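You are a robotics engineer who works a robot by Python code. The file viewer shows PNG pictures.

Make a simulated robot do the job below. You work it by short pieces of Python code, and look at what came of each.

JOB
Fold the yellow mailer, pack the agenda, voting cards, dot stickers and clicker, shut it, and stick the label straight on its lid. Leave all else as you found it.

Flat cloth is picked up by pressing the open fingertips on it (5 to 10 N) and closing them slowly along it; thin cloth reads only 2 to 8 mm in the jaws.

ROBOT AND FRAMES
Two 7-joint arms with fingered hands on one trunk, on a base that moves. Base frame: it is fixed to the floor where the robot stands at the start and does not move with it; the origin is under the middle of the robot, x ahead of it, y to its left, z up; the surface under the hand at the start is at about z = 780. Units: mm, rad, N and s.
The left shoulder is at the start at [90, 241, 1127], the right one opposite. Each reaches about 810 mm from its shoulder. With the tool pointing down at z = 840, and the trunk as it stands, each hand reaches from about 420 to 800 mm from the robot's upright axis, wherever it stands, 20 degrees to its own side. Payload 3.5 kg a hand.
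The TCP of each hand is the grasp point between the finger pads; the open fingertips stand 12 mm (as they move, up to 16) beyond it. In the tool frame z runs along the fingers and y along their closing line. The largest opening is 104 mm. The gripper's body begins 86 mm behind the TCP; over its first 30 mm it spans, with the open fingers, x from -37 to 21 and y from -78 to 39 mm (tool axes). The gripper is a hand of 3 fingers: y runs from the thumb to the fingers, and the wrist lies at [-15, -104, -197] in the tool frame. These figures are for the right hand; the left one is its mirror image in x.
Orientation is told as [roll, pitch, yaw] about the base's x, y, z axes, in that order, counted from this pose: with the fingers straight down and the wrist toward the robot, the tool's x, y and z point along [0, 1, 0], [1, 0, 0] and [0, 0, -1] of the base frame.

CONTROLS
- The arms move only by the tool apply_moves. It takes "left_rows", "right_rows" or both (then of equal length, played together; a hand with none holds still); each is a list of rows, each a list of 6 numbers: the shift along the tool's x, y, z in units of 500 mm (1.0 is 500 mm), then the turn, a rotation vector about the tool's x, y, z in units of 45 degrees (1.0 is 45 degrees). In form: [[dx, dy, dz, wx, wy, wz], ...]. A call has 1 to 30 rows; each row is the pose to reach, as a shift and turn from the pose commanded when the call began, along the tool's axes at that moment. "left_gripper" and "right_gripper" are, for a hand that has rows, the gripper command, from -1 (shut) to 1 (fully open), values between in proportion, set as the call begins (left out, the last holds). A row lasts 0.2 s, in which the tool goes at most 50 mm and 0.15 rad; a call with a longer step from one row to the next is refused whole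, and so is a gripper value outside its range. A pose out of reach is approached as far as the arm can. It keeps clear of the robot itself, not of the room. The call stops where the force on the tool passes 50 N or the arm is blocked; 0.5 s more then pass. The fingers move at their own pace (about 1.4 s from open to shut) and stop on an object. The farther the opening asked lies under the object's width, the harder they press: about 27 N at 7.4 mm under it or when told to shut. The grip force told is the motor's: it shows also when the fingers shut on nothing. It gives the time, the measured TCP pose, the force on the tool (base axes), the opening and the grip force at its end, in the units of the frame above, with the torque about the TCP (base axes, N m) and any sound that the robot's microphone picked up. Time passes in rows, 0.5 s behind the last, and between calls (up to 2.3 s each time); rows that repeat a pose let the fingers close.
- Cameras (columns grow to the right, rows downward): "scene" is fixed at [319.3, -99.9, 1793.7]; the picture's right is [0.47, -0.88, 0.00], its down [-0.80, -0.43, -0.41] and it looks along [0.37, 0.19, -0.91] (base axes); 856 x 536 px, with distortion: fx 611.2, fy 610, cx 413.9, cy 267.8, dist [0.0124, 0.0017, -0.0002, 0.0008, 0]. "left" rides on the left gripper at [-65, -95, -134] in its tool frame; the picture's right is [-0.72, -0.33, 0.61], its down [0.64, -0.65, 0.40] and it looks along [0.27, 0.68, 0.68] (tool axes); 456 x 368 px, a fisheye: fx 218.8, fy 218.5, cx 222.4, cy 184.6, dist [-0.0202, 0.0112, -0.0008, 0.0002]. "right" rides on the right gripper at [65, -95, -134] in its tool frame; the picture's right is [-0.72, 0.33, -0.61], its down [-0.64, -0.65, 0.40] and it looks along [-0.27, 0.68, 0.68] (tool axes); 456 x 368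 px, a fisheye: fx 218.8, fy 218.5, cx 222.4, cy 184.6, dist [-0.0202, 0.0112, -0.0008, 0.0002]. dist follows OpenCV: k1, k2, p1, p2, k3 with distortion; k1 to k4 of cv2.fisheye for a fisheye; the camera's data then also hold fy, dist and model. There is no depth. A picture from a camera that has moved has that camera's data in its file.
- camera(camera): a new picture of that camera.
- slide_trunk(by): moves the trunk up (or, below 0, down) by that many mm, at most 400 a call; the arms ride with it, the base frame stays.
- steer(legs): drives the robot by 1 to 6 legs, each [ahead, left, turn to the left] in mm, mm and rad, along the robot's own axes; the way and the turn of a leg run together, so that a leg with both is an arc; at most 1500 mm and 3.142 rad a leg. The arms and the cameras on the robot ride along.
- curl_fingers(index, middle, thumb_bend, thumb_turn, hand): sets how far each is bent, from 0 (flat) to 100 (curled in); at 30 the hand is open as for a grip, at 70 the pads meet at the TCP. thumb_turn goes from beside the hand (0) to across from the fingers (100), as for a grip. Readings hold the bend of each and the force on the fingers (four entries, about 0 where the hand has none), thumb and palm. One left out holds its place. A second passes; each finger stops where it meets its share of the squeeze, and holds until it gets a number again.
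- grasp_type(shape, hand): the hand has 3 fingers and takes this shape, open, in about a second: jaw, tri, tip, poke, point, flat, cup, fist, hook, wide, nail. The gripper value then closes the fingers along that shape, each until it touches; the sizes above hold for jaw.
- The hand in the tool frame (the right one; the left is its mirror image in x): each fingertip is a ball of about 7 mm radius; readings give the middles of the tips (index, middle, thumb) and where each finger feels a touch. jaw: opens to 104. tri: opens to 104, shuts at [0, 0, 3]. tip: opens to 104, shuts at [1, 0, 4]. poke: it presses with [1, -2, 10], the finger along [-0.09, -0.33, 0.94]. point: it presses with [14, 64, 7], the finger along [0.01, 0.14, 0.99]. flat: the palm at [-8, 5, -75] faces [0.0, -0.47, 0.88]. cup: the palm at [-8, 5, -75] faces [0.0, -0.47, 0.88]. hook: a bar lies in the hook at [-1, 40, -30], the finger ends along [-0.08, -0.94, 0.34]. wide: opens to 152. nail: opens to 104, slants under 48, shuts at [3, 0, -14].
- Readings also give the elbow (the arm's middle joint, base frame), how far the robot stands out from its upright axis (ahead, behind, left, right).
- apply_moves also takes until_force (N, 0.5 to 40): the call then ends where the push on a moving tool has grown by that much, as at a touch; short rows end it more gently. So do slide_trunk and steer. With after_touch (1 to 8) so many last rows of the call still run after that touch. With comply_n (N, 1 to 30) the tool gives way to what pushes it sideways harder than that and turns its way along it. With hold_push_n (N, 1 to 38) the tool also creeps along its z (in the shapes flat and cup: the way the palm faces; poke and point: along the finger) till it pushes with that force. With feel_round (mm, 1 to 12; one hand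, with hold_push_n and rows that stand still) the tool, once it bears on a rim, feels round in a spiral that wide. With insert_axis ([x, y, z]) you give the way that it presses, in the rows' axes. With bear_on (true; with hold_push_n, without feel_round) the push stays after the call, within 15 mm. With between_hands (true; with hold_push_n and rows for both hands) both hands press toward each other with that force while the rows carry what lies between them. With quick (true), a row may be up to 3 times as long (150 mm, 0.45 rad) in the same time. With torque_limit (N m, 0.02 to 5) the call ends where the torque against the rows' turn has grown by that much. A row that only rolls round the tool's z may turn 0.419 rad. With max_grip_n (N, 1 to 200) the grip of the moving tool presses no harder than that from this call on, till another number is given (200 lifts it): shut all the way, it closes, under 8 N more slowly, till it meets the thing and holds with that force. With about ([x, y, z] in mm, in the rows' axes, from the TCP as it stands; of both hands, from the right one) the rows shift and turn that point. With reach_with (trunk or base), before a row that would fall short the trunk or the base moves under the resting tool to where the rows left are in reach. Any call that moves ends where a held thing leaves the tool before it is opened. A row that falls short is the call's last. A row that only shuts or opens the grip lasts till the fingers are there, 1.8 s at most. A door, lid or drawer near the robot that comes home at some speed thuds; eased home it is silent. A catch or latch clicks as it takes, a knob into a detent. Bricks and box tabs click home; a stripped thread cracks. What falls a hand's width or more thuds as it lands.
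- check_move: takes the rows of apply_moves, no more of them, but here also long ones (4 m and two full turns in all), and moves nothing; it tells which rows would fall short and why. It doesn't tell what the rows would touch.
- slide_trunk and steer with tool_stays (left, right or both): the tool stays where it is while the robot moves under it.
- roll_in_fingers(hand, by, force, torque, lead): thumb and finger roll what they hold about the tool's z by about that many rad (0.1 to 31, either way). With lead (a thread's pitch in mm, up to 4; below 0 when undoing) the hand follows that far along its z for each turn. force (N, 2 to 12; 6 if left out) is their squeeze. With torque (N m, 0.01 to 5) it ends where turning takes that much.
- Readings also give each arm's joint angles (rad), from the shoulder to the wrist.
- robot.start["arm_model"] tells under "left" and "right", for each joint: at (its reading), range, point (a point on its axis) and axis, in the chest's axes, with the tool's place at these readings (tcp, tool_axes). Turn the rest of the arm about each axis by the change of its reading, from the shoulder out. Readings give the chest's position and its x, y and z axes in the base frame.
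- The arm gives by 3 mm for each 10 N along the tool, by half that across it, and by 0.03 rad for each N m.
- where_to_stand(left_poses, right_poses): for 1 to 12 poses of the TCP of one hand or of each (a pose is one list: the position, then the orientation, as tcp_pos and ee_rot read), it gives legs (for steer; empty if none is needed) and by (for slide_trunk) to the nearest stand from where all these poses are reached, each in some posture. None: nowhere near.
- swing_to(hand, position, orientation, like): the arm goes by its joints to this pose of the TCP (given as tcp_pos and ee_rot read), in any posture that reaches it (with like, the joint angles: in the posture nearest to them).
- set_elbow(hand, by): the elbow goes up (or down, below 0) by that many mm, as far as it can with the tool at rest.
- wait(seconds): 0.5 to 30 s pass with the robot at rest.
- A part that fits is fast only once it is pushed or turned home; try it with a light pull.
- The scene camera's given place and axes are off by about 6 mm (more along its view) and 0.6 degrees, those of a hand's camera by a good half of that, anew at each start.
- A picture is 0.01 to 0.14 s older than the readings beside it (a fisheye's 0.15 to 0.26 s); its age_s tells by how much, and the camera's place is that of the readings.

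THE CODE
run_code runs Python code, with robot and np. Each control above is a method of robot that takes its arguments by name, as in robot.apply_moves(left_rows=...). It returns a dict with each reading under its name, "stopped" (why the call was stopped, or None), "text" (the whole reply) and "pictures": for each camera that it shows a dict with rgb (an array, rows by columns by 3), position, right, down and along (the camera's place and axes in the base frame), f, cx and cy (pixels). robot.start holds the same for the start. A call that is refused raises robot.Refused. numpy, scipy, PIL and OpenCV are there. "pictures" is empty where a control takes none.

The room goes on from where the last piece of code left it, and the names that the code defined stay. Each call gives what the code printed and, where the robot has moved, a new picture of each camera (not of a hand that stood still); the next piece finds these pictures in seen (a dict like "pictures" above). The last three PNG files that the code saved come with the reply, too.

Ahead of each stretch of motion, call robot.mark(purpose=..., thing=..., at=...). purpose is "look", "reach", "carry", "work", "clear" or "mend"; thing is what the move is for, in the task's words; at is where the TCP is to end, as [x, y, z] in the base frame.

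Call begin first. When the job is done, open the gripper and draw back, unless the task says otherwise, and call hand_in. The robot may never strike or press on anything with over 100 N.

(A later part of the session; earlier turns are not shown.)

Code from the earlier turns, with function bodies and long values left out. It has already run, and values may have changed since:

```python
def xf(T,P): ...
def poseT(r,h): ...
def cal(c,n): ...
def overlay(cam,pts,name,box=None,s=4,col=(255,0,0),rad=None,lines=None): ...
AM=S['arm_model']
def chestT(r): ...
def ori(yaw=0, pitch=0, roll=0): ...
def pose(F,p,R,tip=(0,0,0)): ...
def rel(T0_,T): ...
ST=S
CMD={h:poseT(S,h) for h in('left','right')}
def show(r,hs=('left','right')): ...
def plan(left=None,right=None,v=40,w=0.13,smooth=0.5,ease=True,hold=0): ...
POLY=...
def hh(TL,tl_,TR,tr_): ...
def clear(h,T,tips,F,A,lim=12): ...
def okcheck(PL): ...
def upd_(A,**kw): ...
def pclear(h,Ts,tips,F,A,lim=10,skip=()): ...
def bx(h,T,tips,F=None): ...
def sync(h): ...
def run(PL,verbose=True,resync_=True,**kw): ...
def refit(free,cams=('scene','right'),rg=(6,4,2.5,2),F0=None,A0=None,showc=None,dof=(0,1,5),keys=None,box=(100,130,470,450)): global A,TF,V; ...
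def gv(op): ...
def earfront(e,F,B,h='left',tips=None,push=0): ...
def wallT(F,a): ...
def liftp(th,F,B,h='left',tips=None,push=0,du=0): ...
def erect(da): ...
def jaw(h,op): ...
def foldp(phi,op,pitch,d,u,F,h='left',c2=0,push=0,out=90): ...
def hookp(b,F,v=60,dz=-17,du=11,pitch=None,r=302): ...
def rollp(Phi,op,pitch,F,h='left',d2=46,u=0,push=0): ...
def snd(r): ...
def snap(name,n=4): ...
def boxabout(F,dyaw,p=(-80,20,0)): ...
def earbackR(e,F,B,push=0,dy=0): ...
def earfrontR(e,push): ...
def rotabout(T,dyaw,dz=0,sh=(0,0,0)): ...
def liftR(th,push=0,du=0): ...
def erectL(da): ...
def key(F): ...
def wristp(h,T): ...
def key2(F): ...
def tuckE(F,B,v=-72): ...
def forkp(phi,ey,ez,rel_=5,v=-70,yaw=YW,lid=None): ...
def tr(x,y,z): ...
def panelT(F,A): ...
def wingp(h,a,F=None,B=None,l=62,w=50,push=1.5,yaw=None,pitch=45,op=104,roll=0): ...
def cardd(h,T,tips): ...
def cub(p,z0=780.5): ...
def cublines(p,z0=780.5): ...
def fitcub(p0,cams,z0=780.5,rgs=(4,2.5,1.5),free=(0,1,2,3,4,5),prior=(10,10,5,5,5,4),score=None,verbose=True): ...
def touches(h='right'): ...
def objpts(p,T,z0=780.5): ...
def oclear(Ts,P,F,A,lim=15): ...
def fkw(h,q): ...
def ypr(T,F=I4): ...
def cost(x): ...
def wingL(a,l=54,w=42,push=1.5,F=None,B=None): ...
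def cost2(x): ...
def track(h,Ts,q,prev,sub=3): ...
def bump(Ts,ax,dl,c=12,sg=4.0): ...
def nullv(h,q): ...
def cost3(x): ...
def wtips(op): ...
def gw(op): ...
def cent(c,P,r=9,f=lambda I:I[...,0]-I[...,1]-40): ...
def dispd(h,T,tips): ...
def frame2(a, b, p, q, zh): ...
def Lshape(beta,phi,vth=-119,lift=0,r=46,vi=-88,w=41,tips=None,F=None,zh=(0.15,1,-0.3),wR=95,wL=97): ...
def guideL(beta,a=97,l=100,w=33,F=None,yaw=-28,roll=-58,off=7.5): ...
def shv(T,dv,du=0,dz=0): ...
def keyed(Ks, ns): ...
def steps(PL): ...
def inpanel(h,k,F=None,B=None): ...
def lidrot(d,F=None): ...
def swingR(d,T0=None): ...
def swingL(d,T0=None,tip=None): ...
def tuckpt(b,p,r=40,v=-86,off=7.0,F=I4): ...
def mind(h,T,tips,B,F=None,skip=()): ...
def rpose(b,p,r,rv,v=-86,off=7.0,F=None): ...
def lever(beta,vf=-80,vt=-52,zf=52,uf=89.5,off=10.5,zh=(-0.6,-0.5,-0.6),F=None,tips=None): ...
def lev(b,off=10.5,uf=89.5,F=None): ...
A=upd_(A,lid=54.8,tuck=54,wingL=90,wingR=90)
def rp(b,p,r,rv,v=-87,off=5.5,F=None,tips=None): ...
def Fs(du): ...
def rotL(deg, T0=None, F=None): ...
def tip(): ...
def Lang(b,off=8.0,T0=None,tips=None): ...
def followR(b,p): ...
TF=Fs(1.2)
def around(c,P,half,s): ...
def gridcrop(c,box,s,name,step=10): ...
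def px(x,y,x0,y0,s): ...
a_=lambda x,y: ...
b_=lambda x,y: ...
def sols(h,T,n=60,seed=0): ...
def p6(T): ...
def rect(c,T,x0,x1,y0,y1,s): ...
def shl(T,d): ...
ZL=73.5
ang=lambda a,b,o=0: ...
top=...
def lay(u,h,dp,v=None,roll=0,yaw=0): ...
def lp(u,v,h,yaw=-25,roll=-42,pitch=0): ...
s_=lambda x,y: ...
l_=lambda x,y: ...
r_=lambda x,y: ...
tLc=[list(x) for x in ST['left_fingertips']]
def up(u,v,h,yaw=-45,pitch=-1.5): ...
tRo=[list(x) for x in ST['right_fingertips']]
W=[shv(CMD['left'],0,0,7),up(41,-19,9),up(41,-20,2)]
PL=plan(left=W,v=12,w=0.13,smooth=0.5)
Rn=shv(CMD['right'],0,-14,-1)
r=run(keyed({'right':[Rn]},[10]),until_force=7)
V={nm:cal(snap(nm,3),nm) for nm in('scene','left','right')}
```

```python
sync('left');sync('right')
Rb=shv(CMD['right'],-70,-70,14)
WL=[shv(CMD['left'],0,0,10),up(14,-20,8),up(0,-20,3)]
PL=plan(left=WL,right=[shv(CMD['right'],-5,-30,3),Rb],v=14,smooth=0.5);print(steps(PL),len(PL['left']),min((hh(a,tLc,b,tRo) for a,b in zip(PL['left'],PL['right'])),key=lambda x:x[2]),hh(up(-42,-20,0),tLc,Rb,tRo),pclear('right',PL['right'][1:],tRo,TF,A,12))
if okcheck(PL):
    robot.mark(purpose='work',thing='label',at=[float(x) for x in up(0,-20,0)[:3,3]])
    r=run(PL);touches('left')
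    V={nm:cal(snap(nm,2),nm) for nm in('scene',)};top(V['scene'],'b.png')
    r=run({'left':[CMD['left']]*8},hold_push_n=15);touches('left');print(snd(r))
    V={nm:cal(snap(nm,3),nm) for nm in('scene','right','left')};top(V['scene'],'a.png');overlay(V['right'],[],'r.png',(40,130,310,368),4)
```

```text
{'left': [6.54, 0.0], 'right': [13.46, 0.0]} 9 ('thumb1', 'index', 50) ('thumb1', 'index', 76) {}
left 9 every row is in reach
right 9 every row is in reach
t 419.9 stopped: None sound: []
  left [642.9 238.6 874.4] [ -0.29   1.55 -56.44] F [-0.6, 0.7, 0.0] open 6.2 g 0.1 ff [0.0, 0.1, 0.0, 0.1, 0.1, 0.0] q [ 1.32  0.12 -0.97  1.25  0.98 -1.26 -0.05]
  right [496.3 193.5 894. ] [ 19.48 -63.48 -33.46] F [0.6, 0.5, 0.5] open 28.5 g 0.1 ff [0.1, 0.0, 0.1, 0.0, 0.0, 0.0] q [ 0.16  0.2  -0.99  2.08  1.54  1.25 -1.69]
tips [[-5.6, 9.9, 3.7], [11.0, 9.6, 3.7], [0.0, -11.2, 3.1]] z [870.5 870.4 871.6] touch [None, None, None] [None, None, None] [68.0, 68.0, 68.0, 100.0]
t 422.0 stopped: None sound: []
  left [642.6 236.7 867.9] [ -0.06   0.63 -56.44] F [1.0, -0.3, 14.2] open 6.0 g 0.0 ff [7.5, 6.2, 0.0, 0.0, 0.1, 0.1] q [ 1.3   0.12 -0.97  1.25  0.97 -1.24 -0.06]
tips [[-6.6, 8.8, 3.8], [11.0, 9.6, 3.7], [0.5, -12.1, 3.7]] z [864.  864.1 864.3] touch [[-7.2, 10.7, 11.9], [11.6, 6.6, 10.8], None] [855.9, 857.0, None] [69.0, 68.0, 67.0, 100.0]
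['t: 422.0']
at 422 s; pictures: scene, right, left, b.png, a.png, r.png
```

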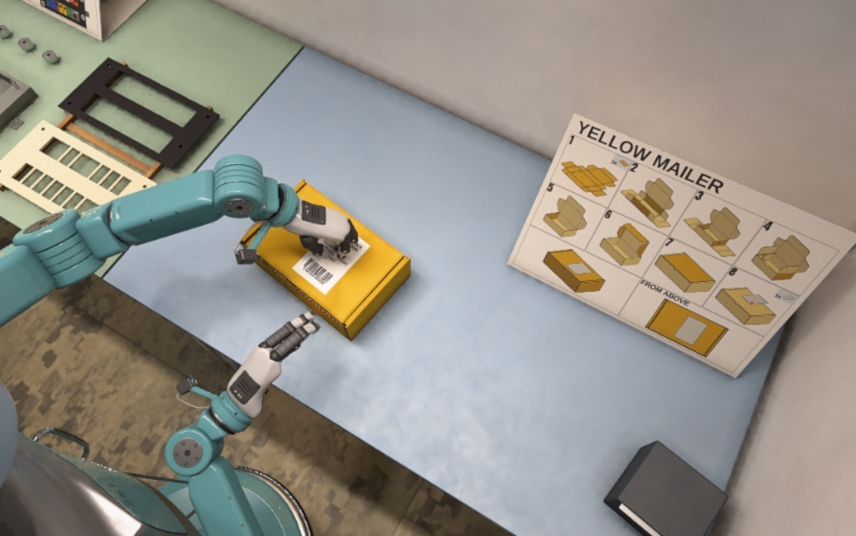

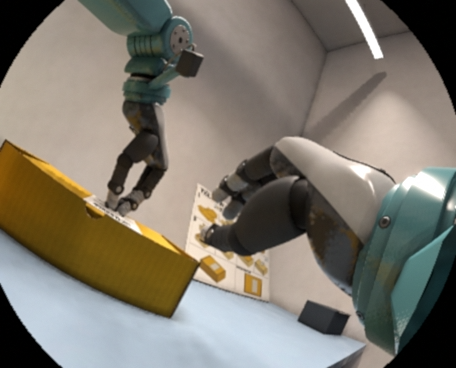

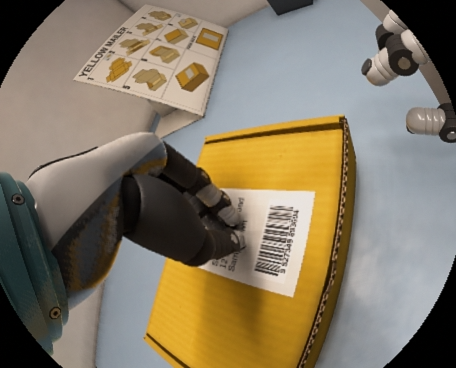

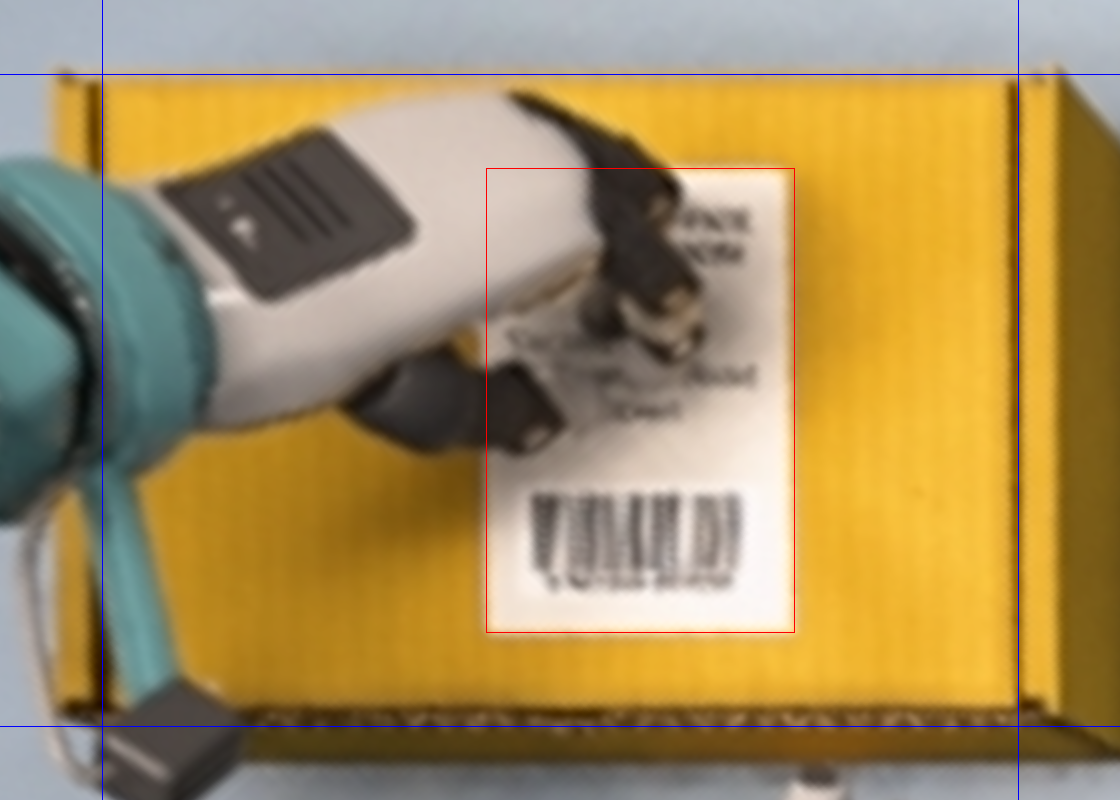

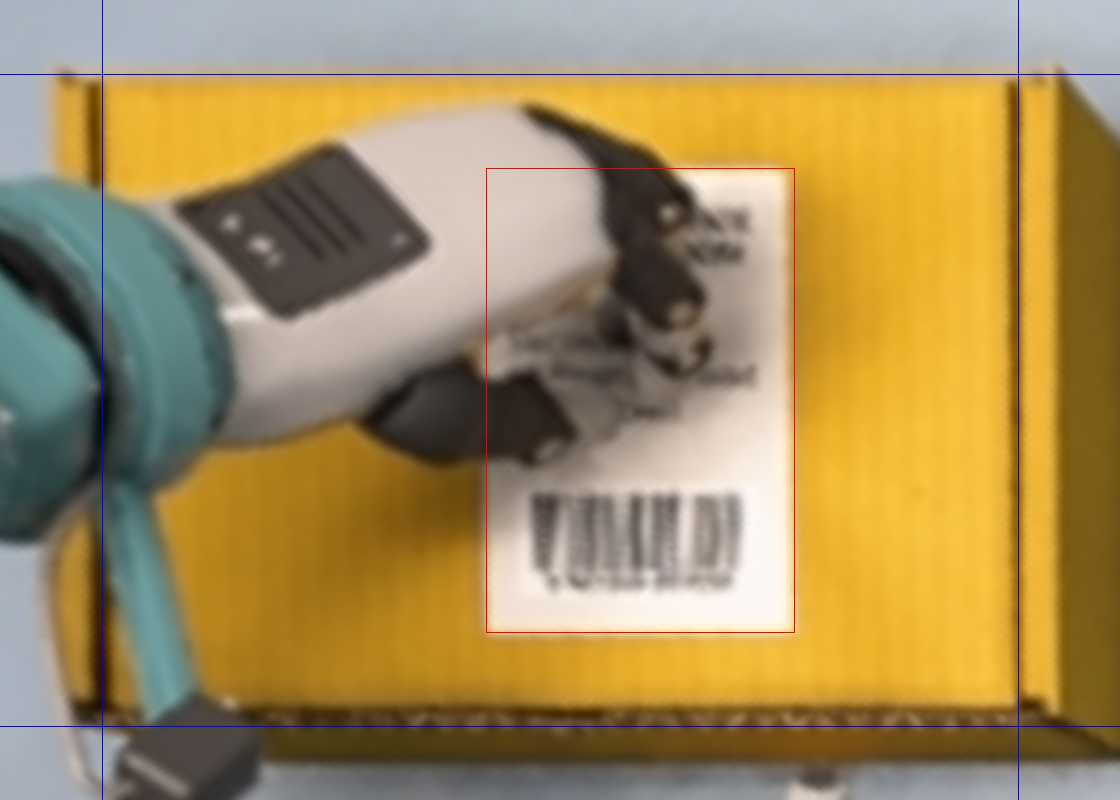

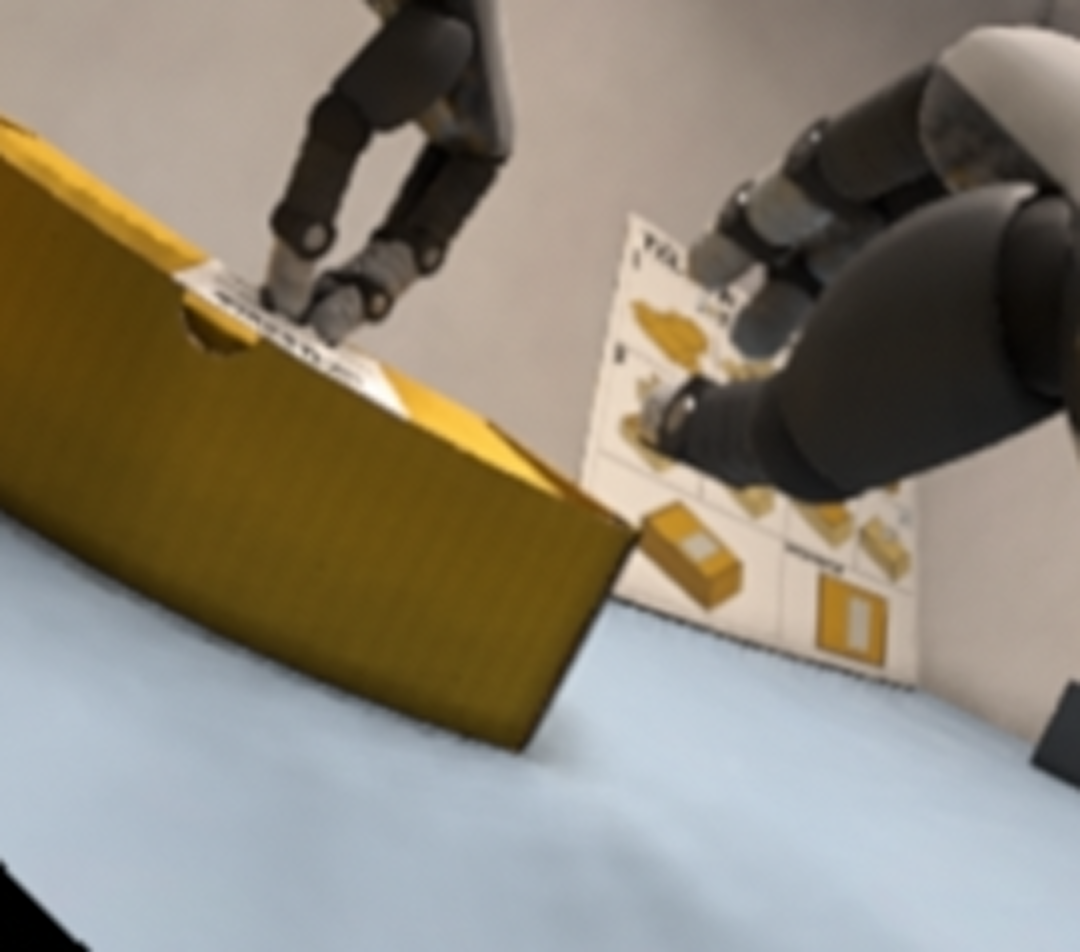

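```python
sync('left')
WL=[shv(CMD['left'],0,0,9),up(-30,-20,6),up(-44,-20,1)]
PL=plan(left=WL,v=14,smooth=0.5)
robot.mark(purpose='work',thing='label',at=[float(x) for x in up(-44,-20,0)[:3,3]])
r=run(PL)
r=run({'left':[CMD['left']]*8},hold_push_n=15);touches('left');print(snd(r),bx('left',poseT(ST,'left'),ST['left_fingertips']))
V={nm:cal(snap(nm,3),nm) for nm in('scene','right','left')};top(V['scene'],'a.png');top(V['left'],'b.png')
```

```text
t 423.5 stopped: None sound: []
  left [599.1 248.1 872.9] [  0.11   1.32 -56.44] F [0.0, 0.6, 0.0] open 5.5 g 0.1 ff [0.1, 0.0, 0.0, 0.0, 0.1, 0.1] q [ 1.23  0.21 -0.98  1.53  0.92 -1.33  0.09]
t 425.6 stopped: None sound: []
  left [597.9 245.8 867.3] [  0.06   0.69 -56.49] F [-0.8, 0.2, 15.1] open 6.7 g 0.0 ff [12.1, 3.4, 0.1, 0.0, 0.0, 0.0] q [ 1.22  0.21 -0.98  1.52  0.92 -1.3   0.08]
tips [[-6.6, 8.8, 4.4], [11.3, 9.6, 3.9], [0.2, -10.7, 3.5]] z [862.8 863.3 863.9] touch [[-7.6, 9.3, 11.2], [11.8, 6.8, 10.9], None] [856.0, 856.3, None] [69.0, 69.0, 67.0, 100.0]
['t: 425.6'] [[-44.0, -32.0, 80.0], [-30.0, -20.0, 80.0], [-52.0, -14.0, 81.0]]
at 426 s; pictures: scene, left, a.png, b.png
```

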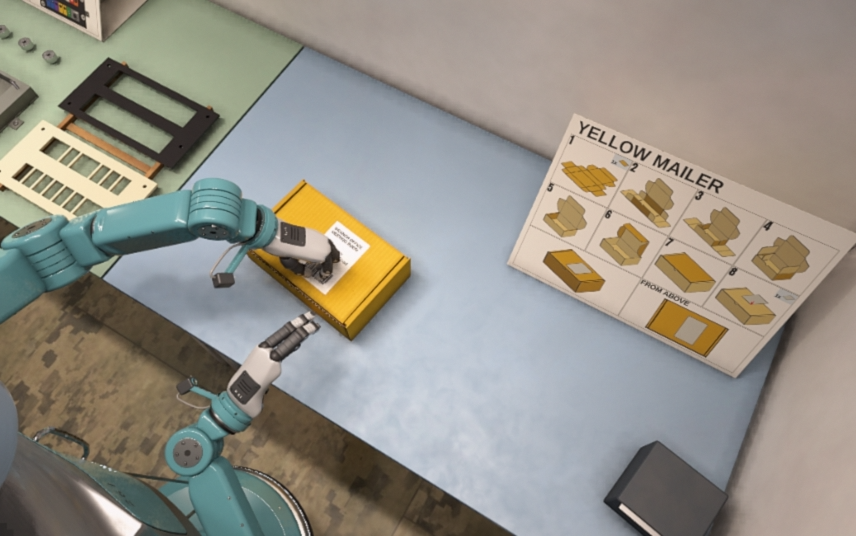

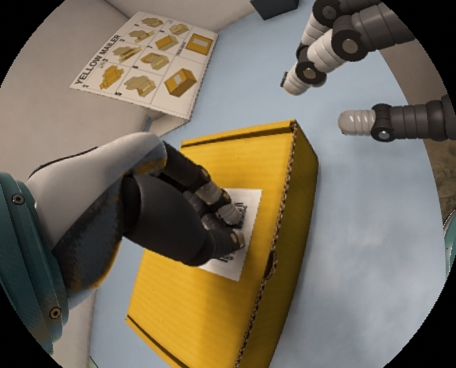

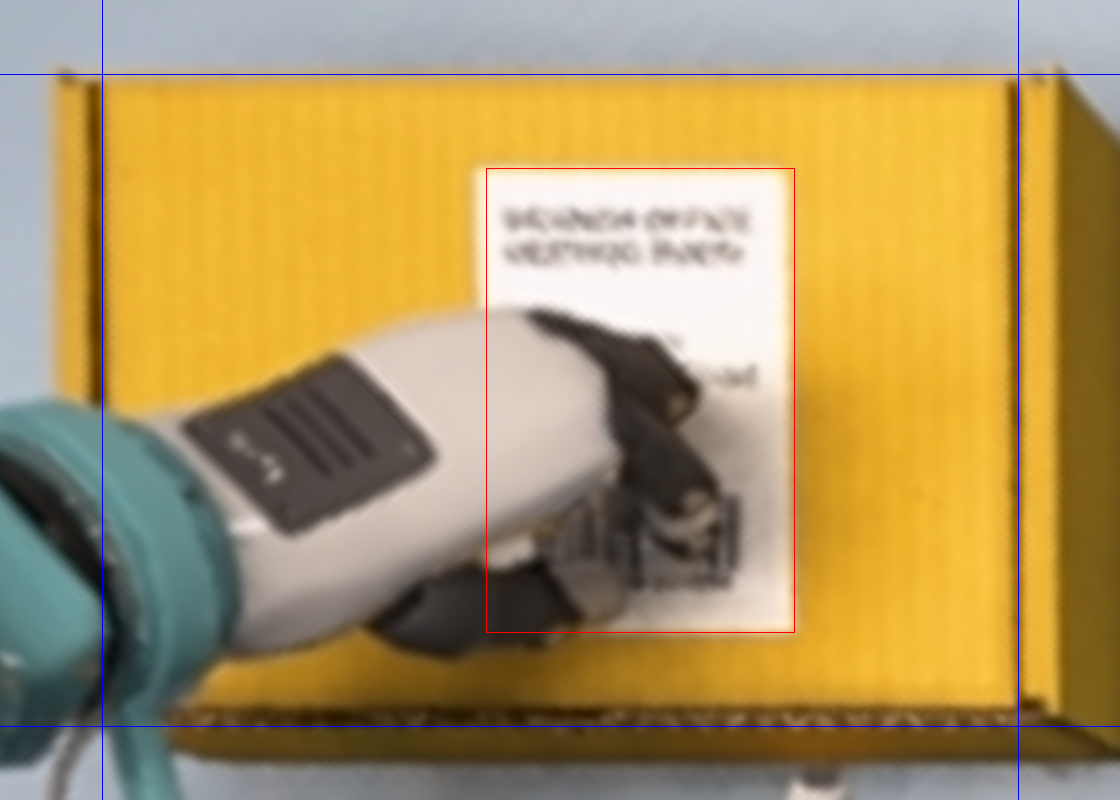

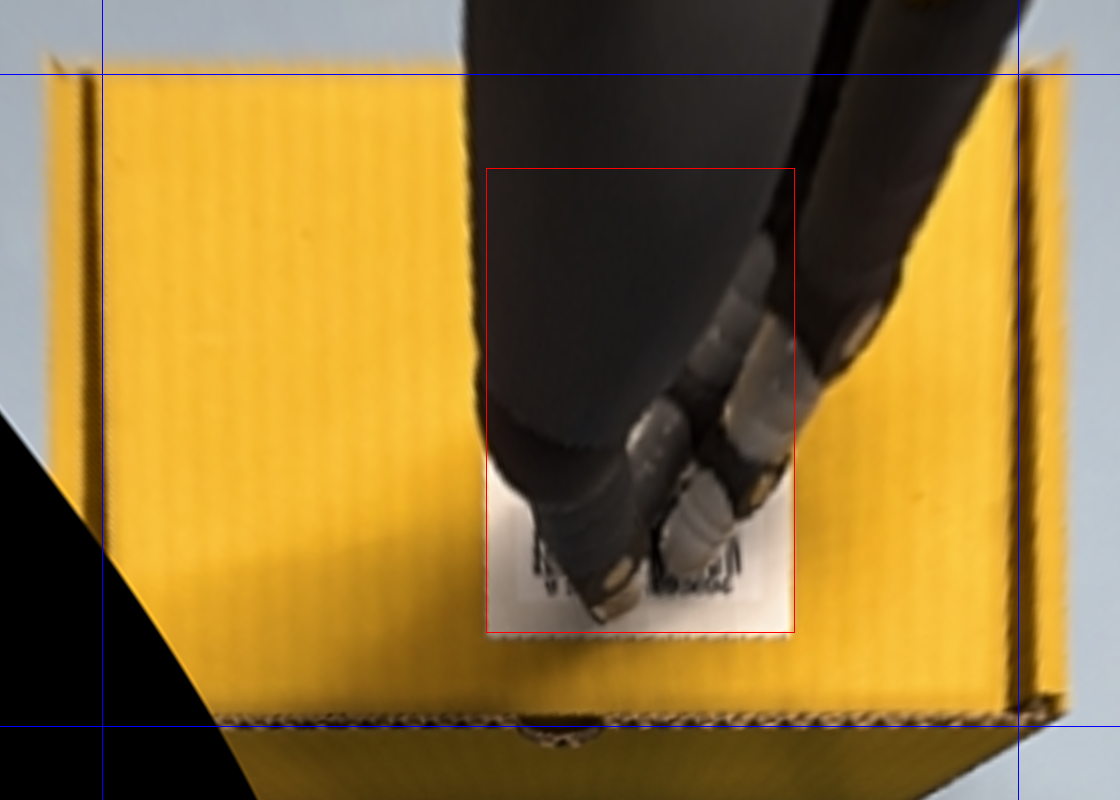

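```python
sync('left');Ln=shv(CMD['left'],0,12,0)
robot.mark(purpose='work',thing='label',at=[float(x) for x in Ln[:3,3]])
r=run(keyed({'left':[Ln]},[4]),hold_push_n=12);touches('left');print(snd(r),bx('left',poseT(ST,'left'),ST['left_fingertips']))
Sprev=V['scene'];V={nm:cal(snap(nm,3),nm) for nm in('scene','left')};top(V['scene'],'a.png');top(V['left'],'b.png')
```

```text
t 426.9 stopped: None sound: []
  left [609.2 244.2 866. ] [ -0.17   0.97 -56.67] F [-5.0, 2.0, 11.9] open 5.4 g 0.1 ff [8.0, 4.0, 0.0, 0.0, 0.0, 0.1] q [ 1.24  0.19 -0.98  1.46  0.93 -1.29  0.05]
tips [[-6.6, 8.8, 4.4], [10.9, 9.9, 4.1], [0.2, -10.7, 3.5]] z [861.5 861.7 862.7] touch [[-7.1, 9.9, 12.0], [12.6, 6.5, 10.4], None] [853.9, 855.5, None] [69.0, 68.0, 68.0, 100.0]
['t: 426.9'] [[-32.0, -32.0, 78.0], [-19.0, -20.0, 79.0], [-41.0, -13.0, 80.0]]
at 427 s; pictures: scene, left, a.png, b.png
```

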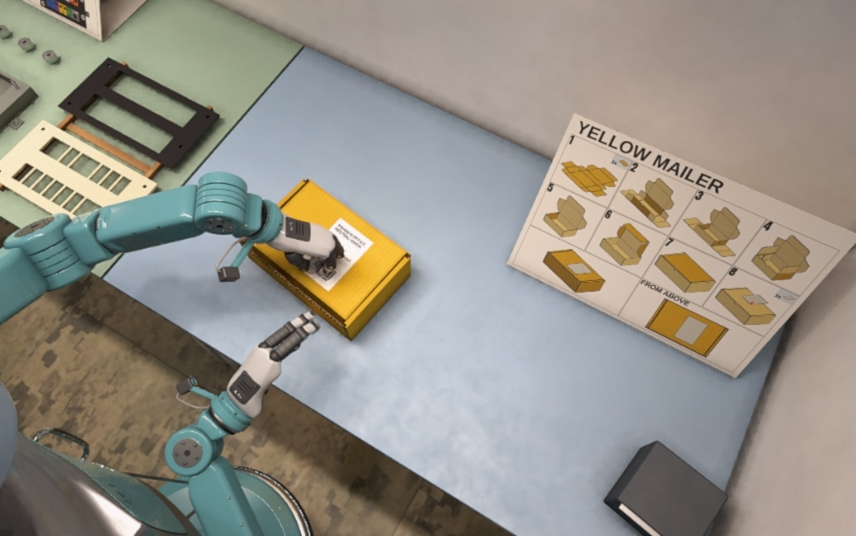

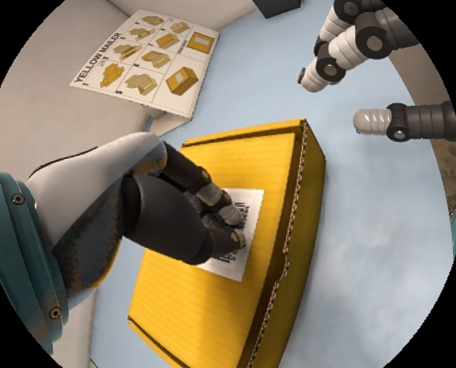

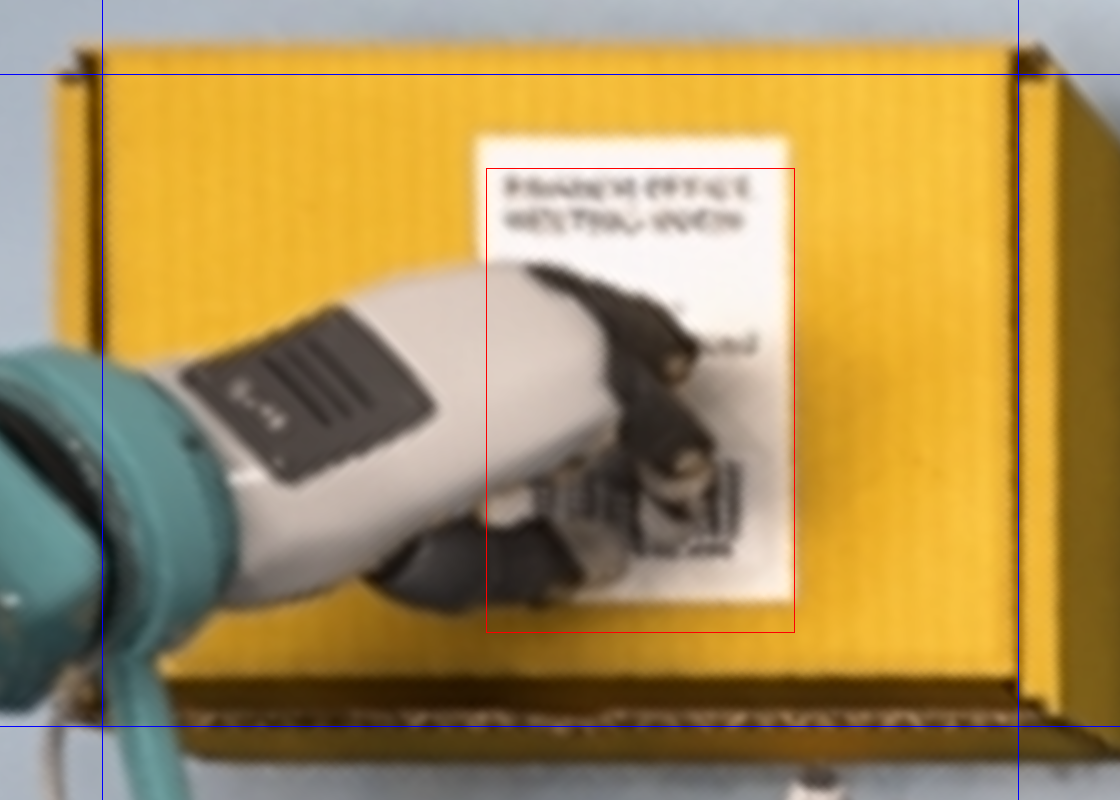

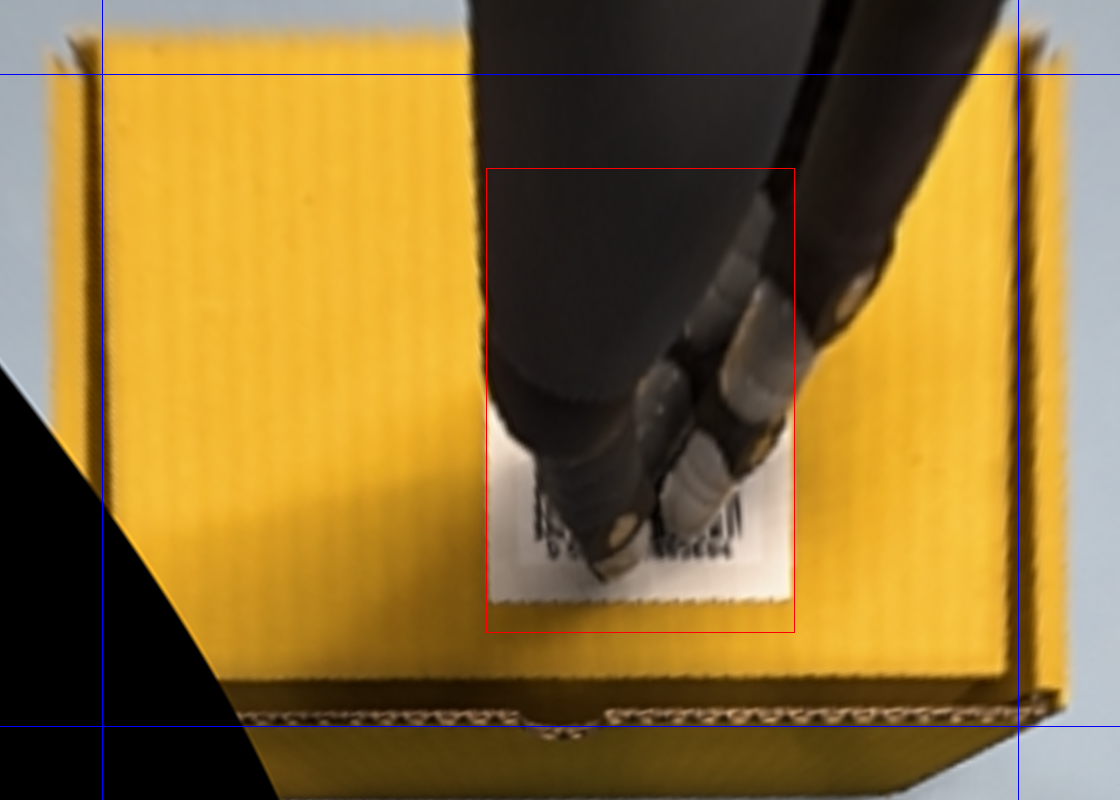

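```python
sync('left');Ln=shv(CMD['left'],0,-15,0)
robot.mark(purpose='mend',thing='lid of the yellow mailer',at=[float(x) for x in Ln[:3,3]])
r=run(keyed({'left':[Ln]},[6]),hold_push_n=10);touches('left');print(snd(r),bx('left',poseT(ST,'left'),ST['left_fingertips']))
V={nm:cal(snap(nm,3),nm) for nm in('scene','left')};top(V['scene'],'a.png');top(V['left'],'b.png')
```

```text
t 428.6 stopped: None sound: []
  left [596.4 245.5 866.5] [  0.06   0.69 -56.44] F [2.4, -3.1, 8.9] open 5.9 g 0.0 ff [1.0, 8.0, 0.1, 0.1, 0.0, 0.0] q [ 1.22  0.22 -0.98  1.54  0.91 -1.31  0.09]
tips [[-5.9, 11.4, 4.1], [10.5, 11.0, 3.3], [0.2, -10.7, 3.5]] z [862.3 863.1 863.1] touch [[-8.2, 12.6, 13.5], [10.4, 9.3, 12.0], None] [852.8, 854.4, None] [66.0, 67.0, 68.0, 100.0]
['t: 428.6'] [[-43.0, -34.0, 79.0], [-31.0, -22.0, 80.0], [-54.0, -14.0, 80.0]]
at 429 s; pictures: scene, left, a.png, b.png
```

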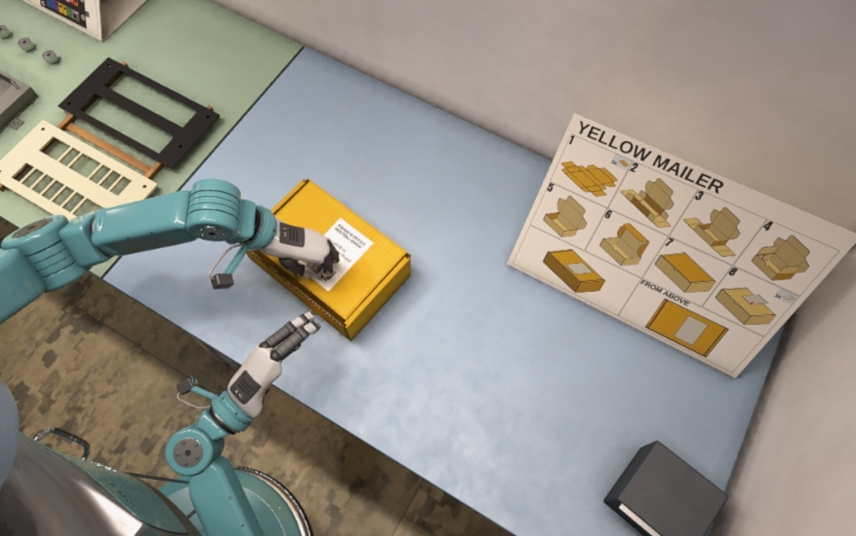

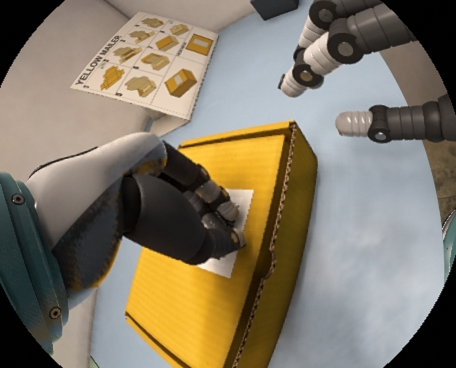

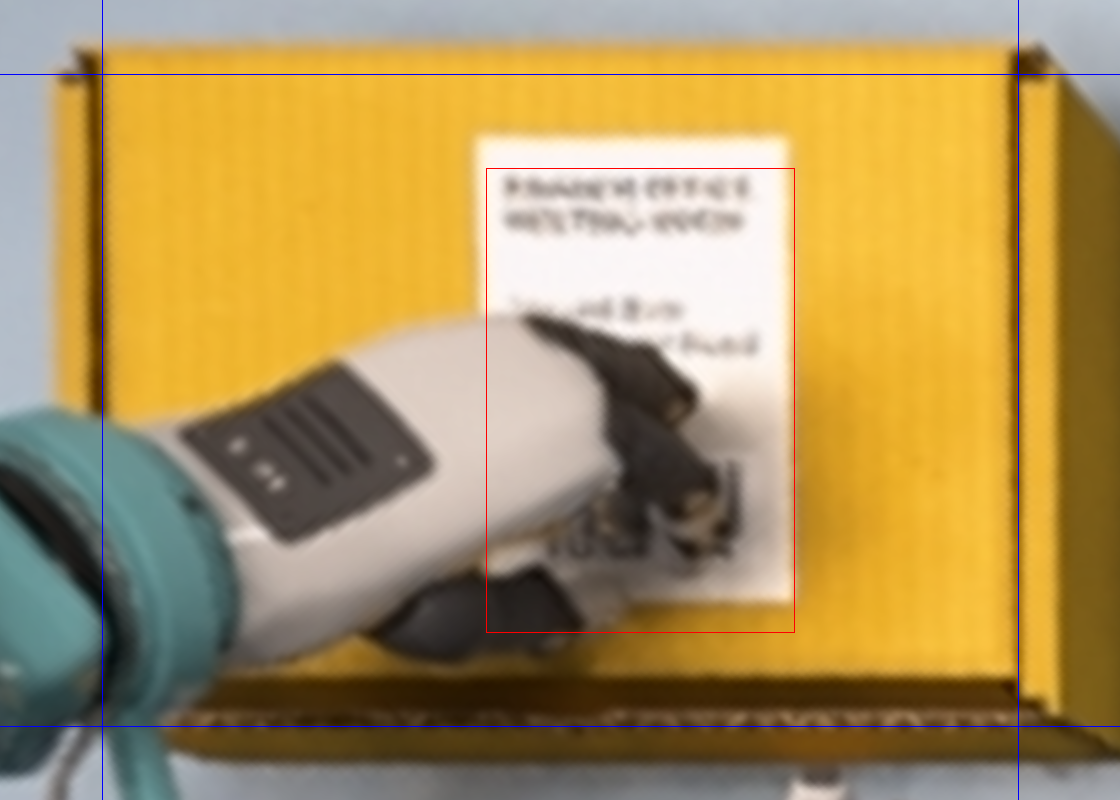

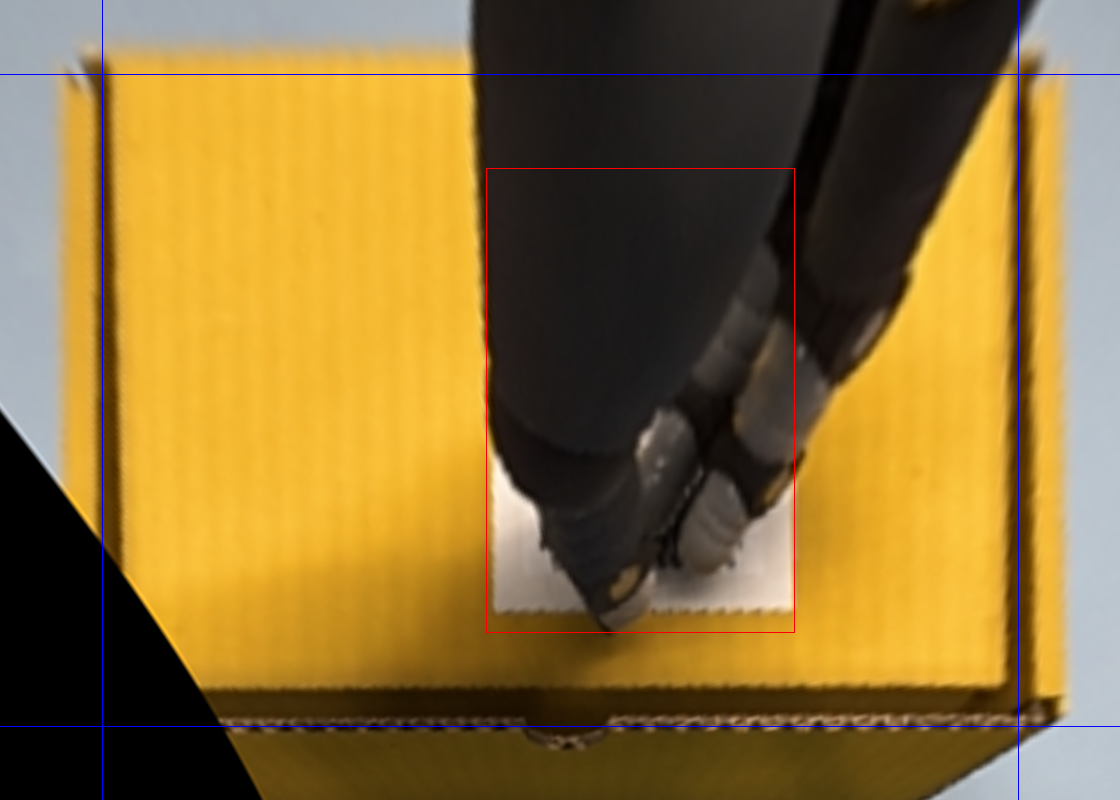

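```python
sync('left');sync('right');CH_=chestT(ST)
print(POLY['bearL'])
refit(['lid','back'],cams=('scene','left','right'),A0=upd_(A,back=84,lid=96,tuck=84),showc=('scene',),box=(220,170,430,360))
tL104=[[-6,57,3.5],[11.1,59.7,4.1],[0.2,-59.5,2.3]];tRo=[list(x) for x in ST['right_fingertips']];RR=(np.linalg.inv(TF)@CMD['right'])[:3,:3]
for vp in(-20,0,22):
  for o in((-12,-17,-45),(-12,-17,-30)):
    Tp=pose(TF,[104,vp,59],ori(*o),tL104[1]);Tq=shv(Tp,0,-18,0);Rs_=pose(TF,[-81.5-10.5,vp,56],RR,tRo[2])
    print(vp,o,bx('left',Tq,tL104),round(np.linalg.norm(wristp('left',Tp)-xf(CH_,np.array(AM['left']['point'][1])))),clear('left',Tp,tL104,TF,A,12),clear('right',Rs_,tRo,TF,A,12),hh(Tq,tL104,Rs_,tRo),
      robot.check_move(right_rows=[rel(CMD['right'],Rs_)])['text'].split('\n')[0][:60],robot.check_move(left_rows=[rel(CMD['left'],Tp)])['text'].split('\n')[0][:60])
```

```text
[(83, 121), (83, 196), (138, 196), (150, 171), (153, 121)]
fit [647.5 256.8 783.    0.    0.  -11.1] {'lid': (np.float64(95.6), 0.2), 'back': (np.float64(85.3), 0.2)} n [426, 337, 291] med 0.72
-20 (-12, -17, -45) [[85.0, -32.0, 72.0], [86.0, -20.0, 59.0], [-24.0, -3.0, 102.0]] 580 ['back-index 8', 'lid-index 9'] ['front-middle 0', 'lid-middle 7', 'tuck-middle 7'] ('thumb', 'index', 36) every row is in reach every row is in reach
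-20 (-12, -17, -30) [[83.0, -34.0, 68.0], [86.0, -20.0, 59.0], [-25.0, -5.0, 101.0]] 579 ['back-index 6', 'lid-index 8'] ['front-middle 0', 'lid-middle 7', 'tuck-middle 7'] ('thumb', 'index', 34) every row is in reach every row is in reach
0 (-12, -17, -45) [[85.0, -12.0, 72.0], [86.0, -0.0, 59.0], [-24.0, 17.0, 102.0]] 579 ['back-index 8', 'lid-index 9'] ['front-middle 0', 'lid-middle 7', 'tuck-middle 7'] ('thumb', 'index', 36) every row is in reach every row is in reach
0 (-12, -17, -30) [[83.0, -14.0, 68.0], [86.0, 0.0, 59.0], [-25.0, 15.0, 101.0]] 577 ['back-index 6', 'lid-index 8'] ['front-middle 0', 'lid-middle 7', 'tuck-middle 7'] ('thumb', 'index', 34) every row is in reach every row is in reach
22 (-12, -17, -45) [[85.0, 10.0, 72.0], [86.0, 22.0, 59.0], [-24.0, 39.0, 102.0]] 579 ['back-index 8', 'lid-index 9'] ['front-thumb 1', 'lid-middle 7', 'tuck-middle 7'] ('thumb', 'index', 36) every row is in reach every row is in reach
22 (-12, -17, -30) [[83.0, 8.0, 68.0], [86.0, 22.0, 59.0], [-25.0, 37.0, 101.0]] 576 ['back-index 6', 'lid-index 8'] ['front-thumb 1', 'lid-middle 7', 'tuck-middle 7'] ('thumb', 'index', 34) every row is in reach every row is in reach
at 429 s; pictures: scene, s.png
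```

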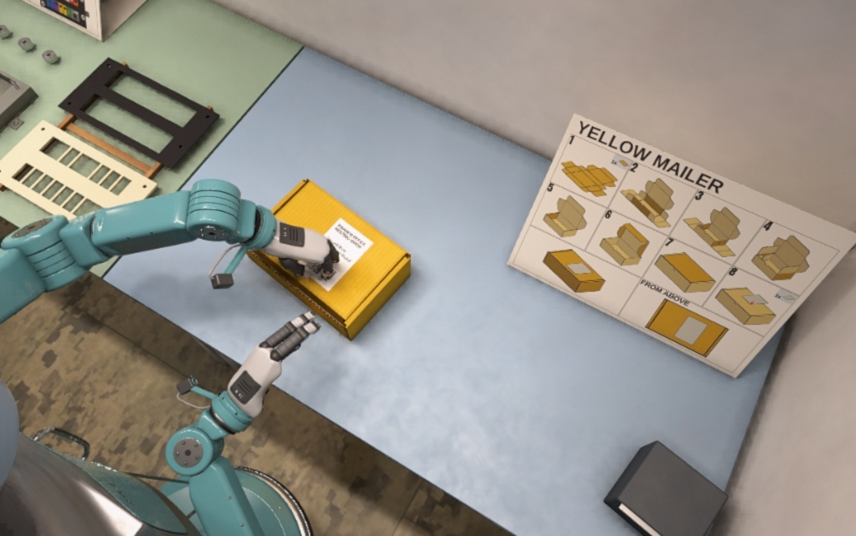

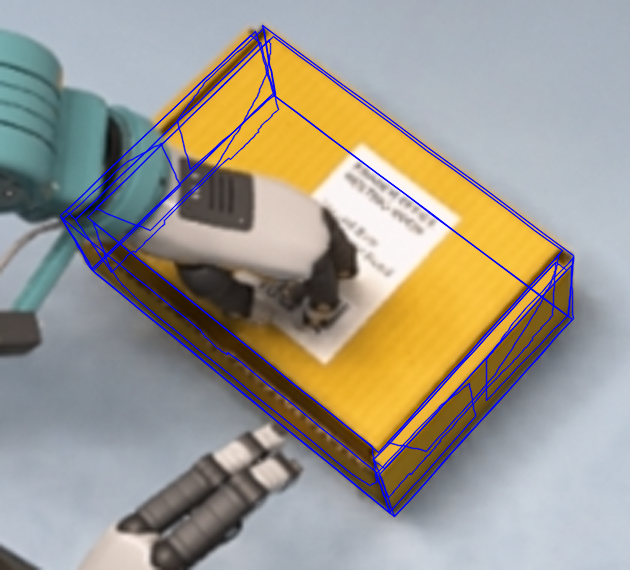

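```python
shL=xf(CH_,np.array(AM['left']['point'][1]));vp=-24
for o in((0,-11,-45),(-5,-11,-30),(5,-11,-60),(0,-11,-55),(10,-11,-45),(0,-9,-40)):
    Tp=pose(TF,[102,vp,58],ori(*o),tL104[1]);Tq=shv(Tp,0,-16,0)
    print(o,bx('left',Tq,tL104),round(np.linalg.norm(wristp('left',Tp)-shL)),clear('left',Tp,tL104,TF,A,12),track('left',[Tp],np.array(ST['left_joint angles']),CMD['left'],10).round(2))
Rs_=pose(TF,[-81.5-11,vp,64],RR,tRo[2]);print(clear('right',Rs_,tRo,TF,A,14),bx('right',Rs_,tRo),hh(Tq,tL104,Rs_,tRo))
```

```text
(0, -11, -45) [[86.0, -36.0, 71.0], [86.0, -24.0, 58.0], [-29.0, -30.0, 90.0]] 532 ['back-index 5', 'lid-index 7'] [[ 1.15  0.06 -0.66  1.04  0.97 -1.07  0.67  0.  ]]
(-5, -11, -30) [[84.0, -38.0, 67.0], [86.0, -24.0, 58.0], [-30.0, -22.0, 88.0]] 545 ['back-index 4', 'lid-index 5'] [[ 1.28  0.   -0.76  0.92  0.91 -1.18  0.56  0.  ]]
(5, -11, -60) [[87.0, -32.0, 73.0], [86.0, -24.0, 58.0], [-28.0, -38.0, 91.0]] 519 ['back-index 5', 'lid-index 8'] [[ 0.99  0.08 -0.56  1.14  1.02 -0.91  0.75  0.  ]]
(0, -11, -55) [[86.0, -33.0, 73.0], [86.0, -24.0, 58.0], [-29.0, -29.0, 91.0]] 532 ['back-index 6', 'lid-index 8'] [[ 1.08  0.07 -0.59  1.04  1.09 -0.99  0.62  0.  ]]
(10, -11, -45) [[88.0, -36.0, 71.0], [86.0, -24.0, 58.0], [-26.0, -50.0, 90.0]] 513 ['back-index 6', 'lid-index 8'] [[ 1.07  0.05 -0.66  1.19  0.73 -1.07  0.96  0.  ]]
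(0, -9, -40) [[85.0, -37.0, 70.0], [86.0, -24.0, 58.0], [-30.0, -31.0, 85.0]] 528 ['back-index 5', 'lid-thumb 5'] [[ 1.15  0.06 -0.69  1.07  0.89 -1.09  0.69  0.  ]]
['front-thumb 2', 'lid-thumb 14', 'tuck-thumb 12'] [[-72.0, -26.0, 100.0], [-78.0, -41.0, 91.0], [-93.0, -24.0, 64.0]] ('thumb', 'index', 29)
at 429 s; pictures: none, as the robot has not moved
```

```python
o=(5,-13,-40);Tp=pose(TF,[102,vp-3,54],ori(*o),tL104[1])
WL=[shv(CMD['left'],0,4,16),pose(TF,[15,-22,112],ori(-18,-7,-20)),shv(Tp,0,4,30),Tp]
PL=plan(left=WL,right=[shv(Rs_,0,-22,12),Rs_],v=22,w=0.13,smooth=0.6);print(steps(PL),len(PL['left']))
print(pclear('left',PL['left'][2:],tL104,TF,A,10),pclear('right',PL['right'],tRo,TF,A,10),min((hh(a,tL104,b,tRo) for a,b in zip(PL['left'],PL['right'])),key=lambda x:x[2]),bx('left',Tp,tL104))
if okcheck(PL):
    robot.mark(purpose='mend',thing='back wall of the yellow mailer',at=[float(x) for x in Tp[:3,3]])
    r=run(PL,left_gripper=1.0);touches('left');touches('right')
    refit(['lid','back'],cams=('scene','left'),showc=());top(V['scene'],'a.png')
    print(bx('left',poseT(ST,'left'),ST['left_fingertips']),bx('right',poseT(ST,'right'),ST['right_fingertips']))
```

```text
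{'left': [15.57, 0.12], 'right': [8.23, 0.0]} 13
{'back-middle': (8.0, 0.65), 'lid-middle': (10.0, 0.94), 'back-index': (6.0, 1.0), 'lid-index': (7.0, 1.0)} {'front-thumb': (2.0, 1.0)} ('thumb', 'index', 48) [[103.0, -40.0, 66.0], [102.0, -27.0, 54.0], [-11.0, -44.0, 89.0]]
left 13 every row is in reach
right 13 every row is in reach
t 431.7 stopped: None sound: []
  left [685.7 210.7 860.5] [-39.71  13.01  -6.19] F [-1.6, -0.9, -1.2] open 97.7 g 0.0 ff [0.1, 0.0, 0.1, 0.0, 0.1, 0.1] q [ 1.17  0.02 -0.7   1.06  0.82 -1.12  0.83]
  right [552.9 249.5 854.9] [ 19.42 -63.37 -33.46] F [0.1, -0.2, -0.4] open 28.5 g 0.0 ff [0.0, 0.0, 0.0, 0.0, 0.0, 0.1] q [ 0.31  0.01 -0.99  1.68  1.51  1.25 -1.52]
tips [[-5.8, 58.1, 2.2], [11.3, 58.8, 4.3], [0.1, -60.5, 0.4]] z [849.4 837.  873.8] touch [None, None, None] [None, None, None] [30.0, 30.0, 35.0, 97.0]
tips [[5.1, 33.3, 6.6], [-11.0, 24.8, 4.6], [0.4, -7.9, 3.0]] z [882.6 873.5 846.6] touch [None, None, None] [None, None, None] [47.0, 56.0, 70.0, 100.0]
fit [648.6 256.9 783.    0.    0.  -11.2] {'lid': (np.float64(94.5), 0.4), 'back': (np.float64(86.2), 0.2)} n [391, 169] med 0.56
[[103.0, -39.0, 66.0], [100.0, -27.0, 54.0], [-13.0, -43.0, 91.0]] [[-72.0, -27.0, 100.0], [-79.0, -41.0, 90.0], [-93.0, -24.0, 64.0]]
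at 434 s; pictures: scene, right, left, a.png
```

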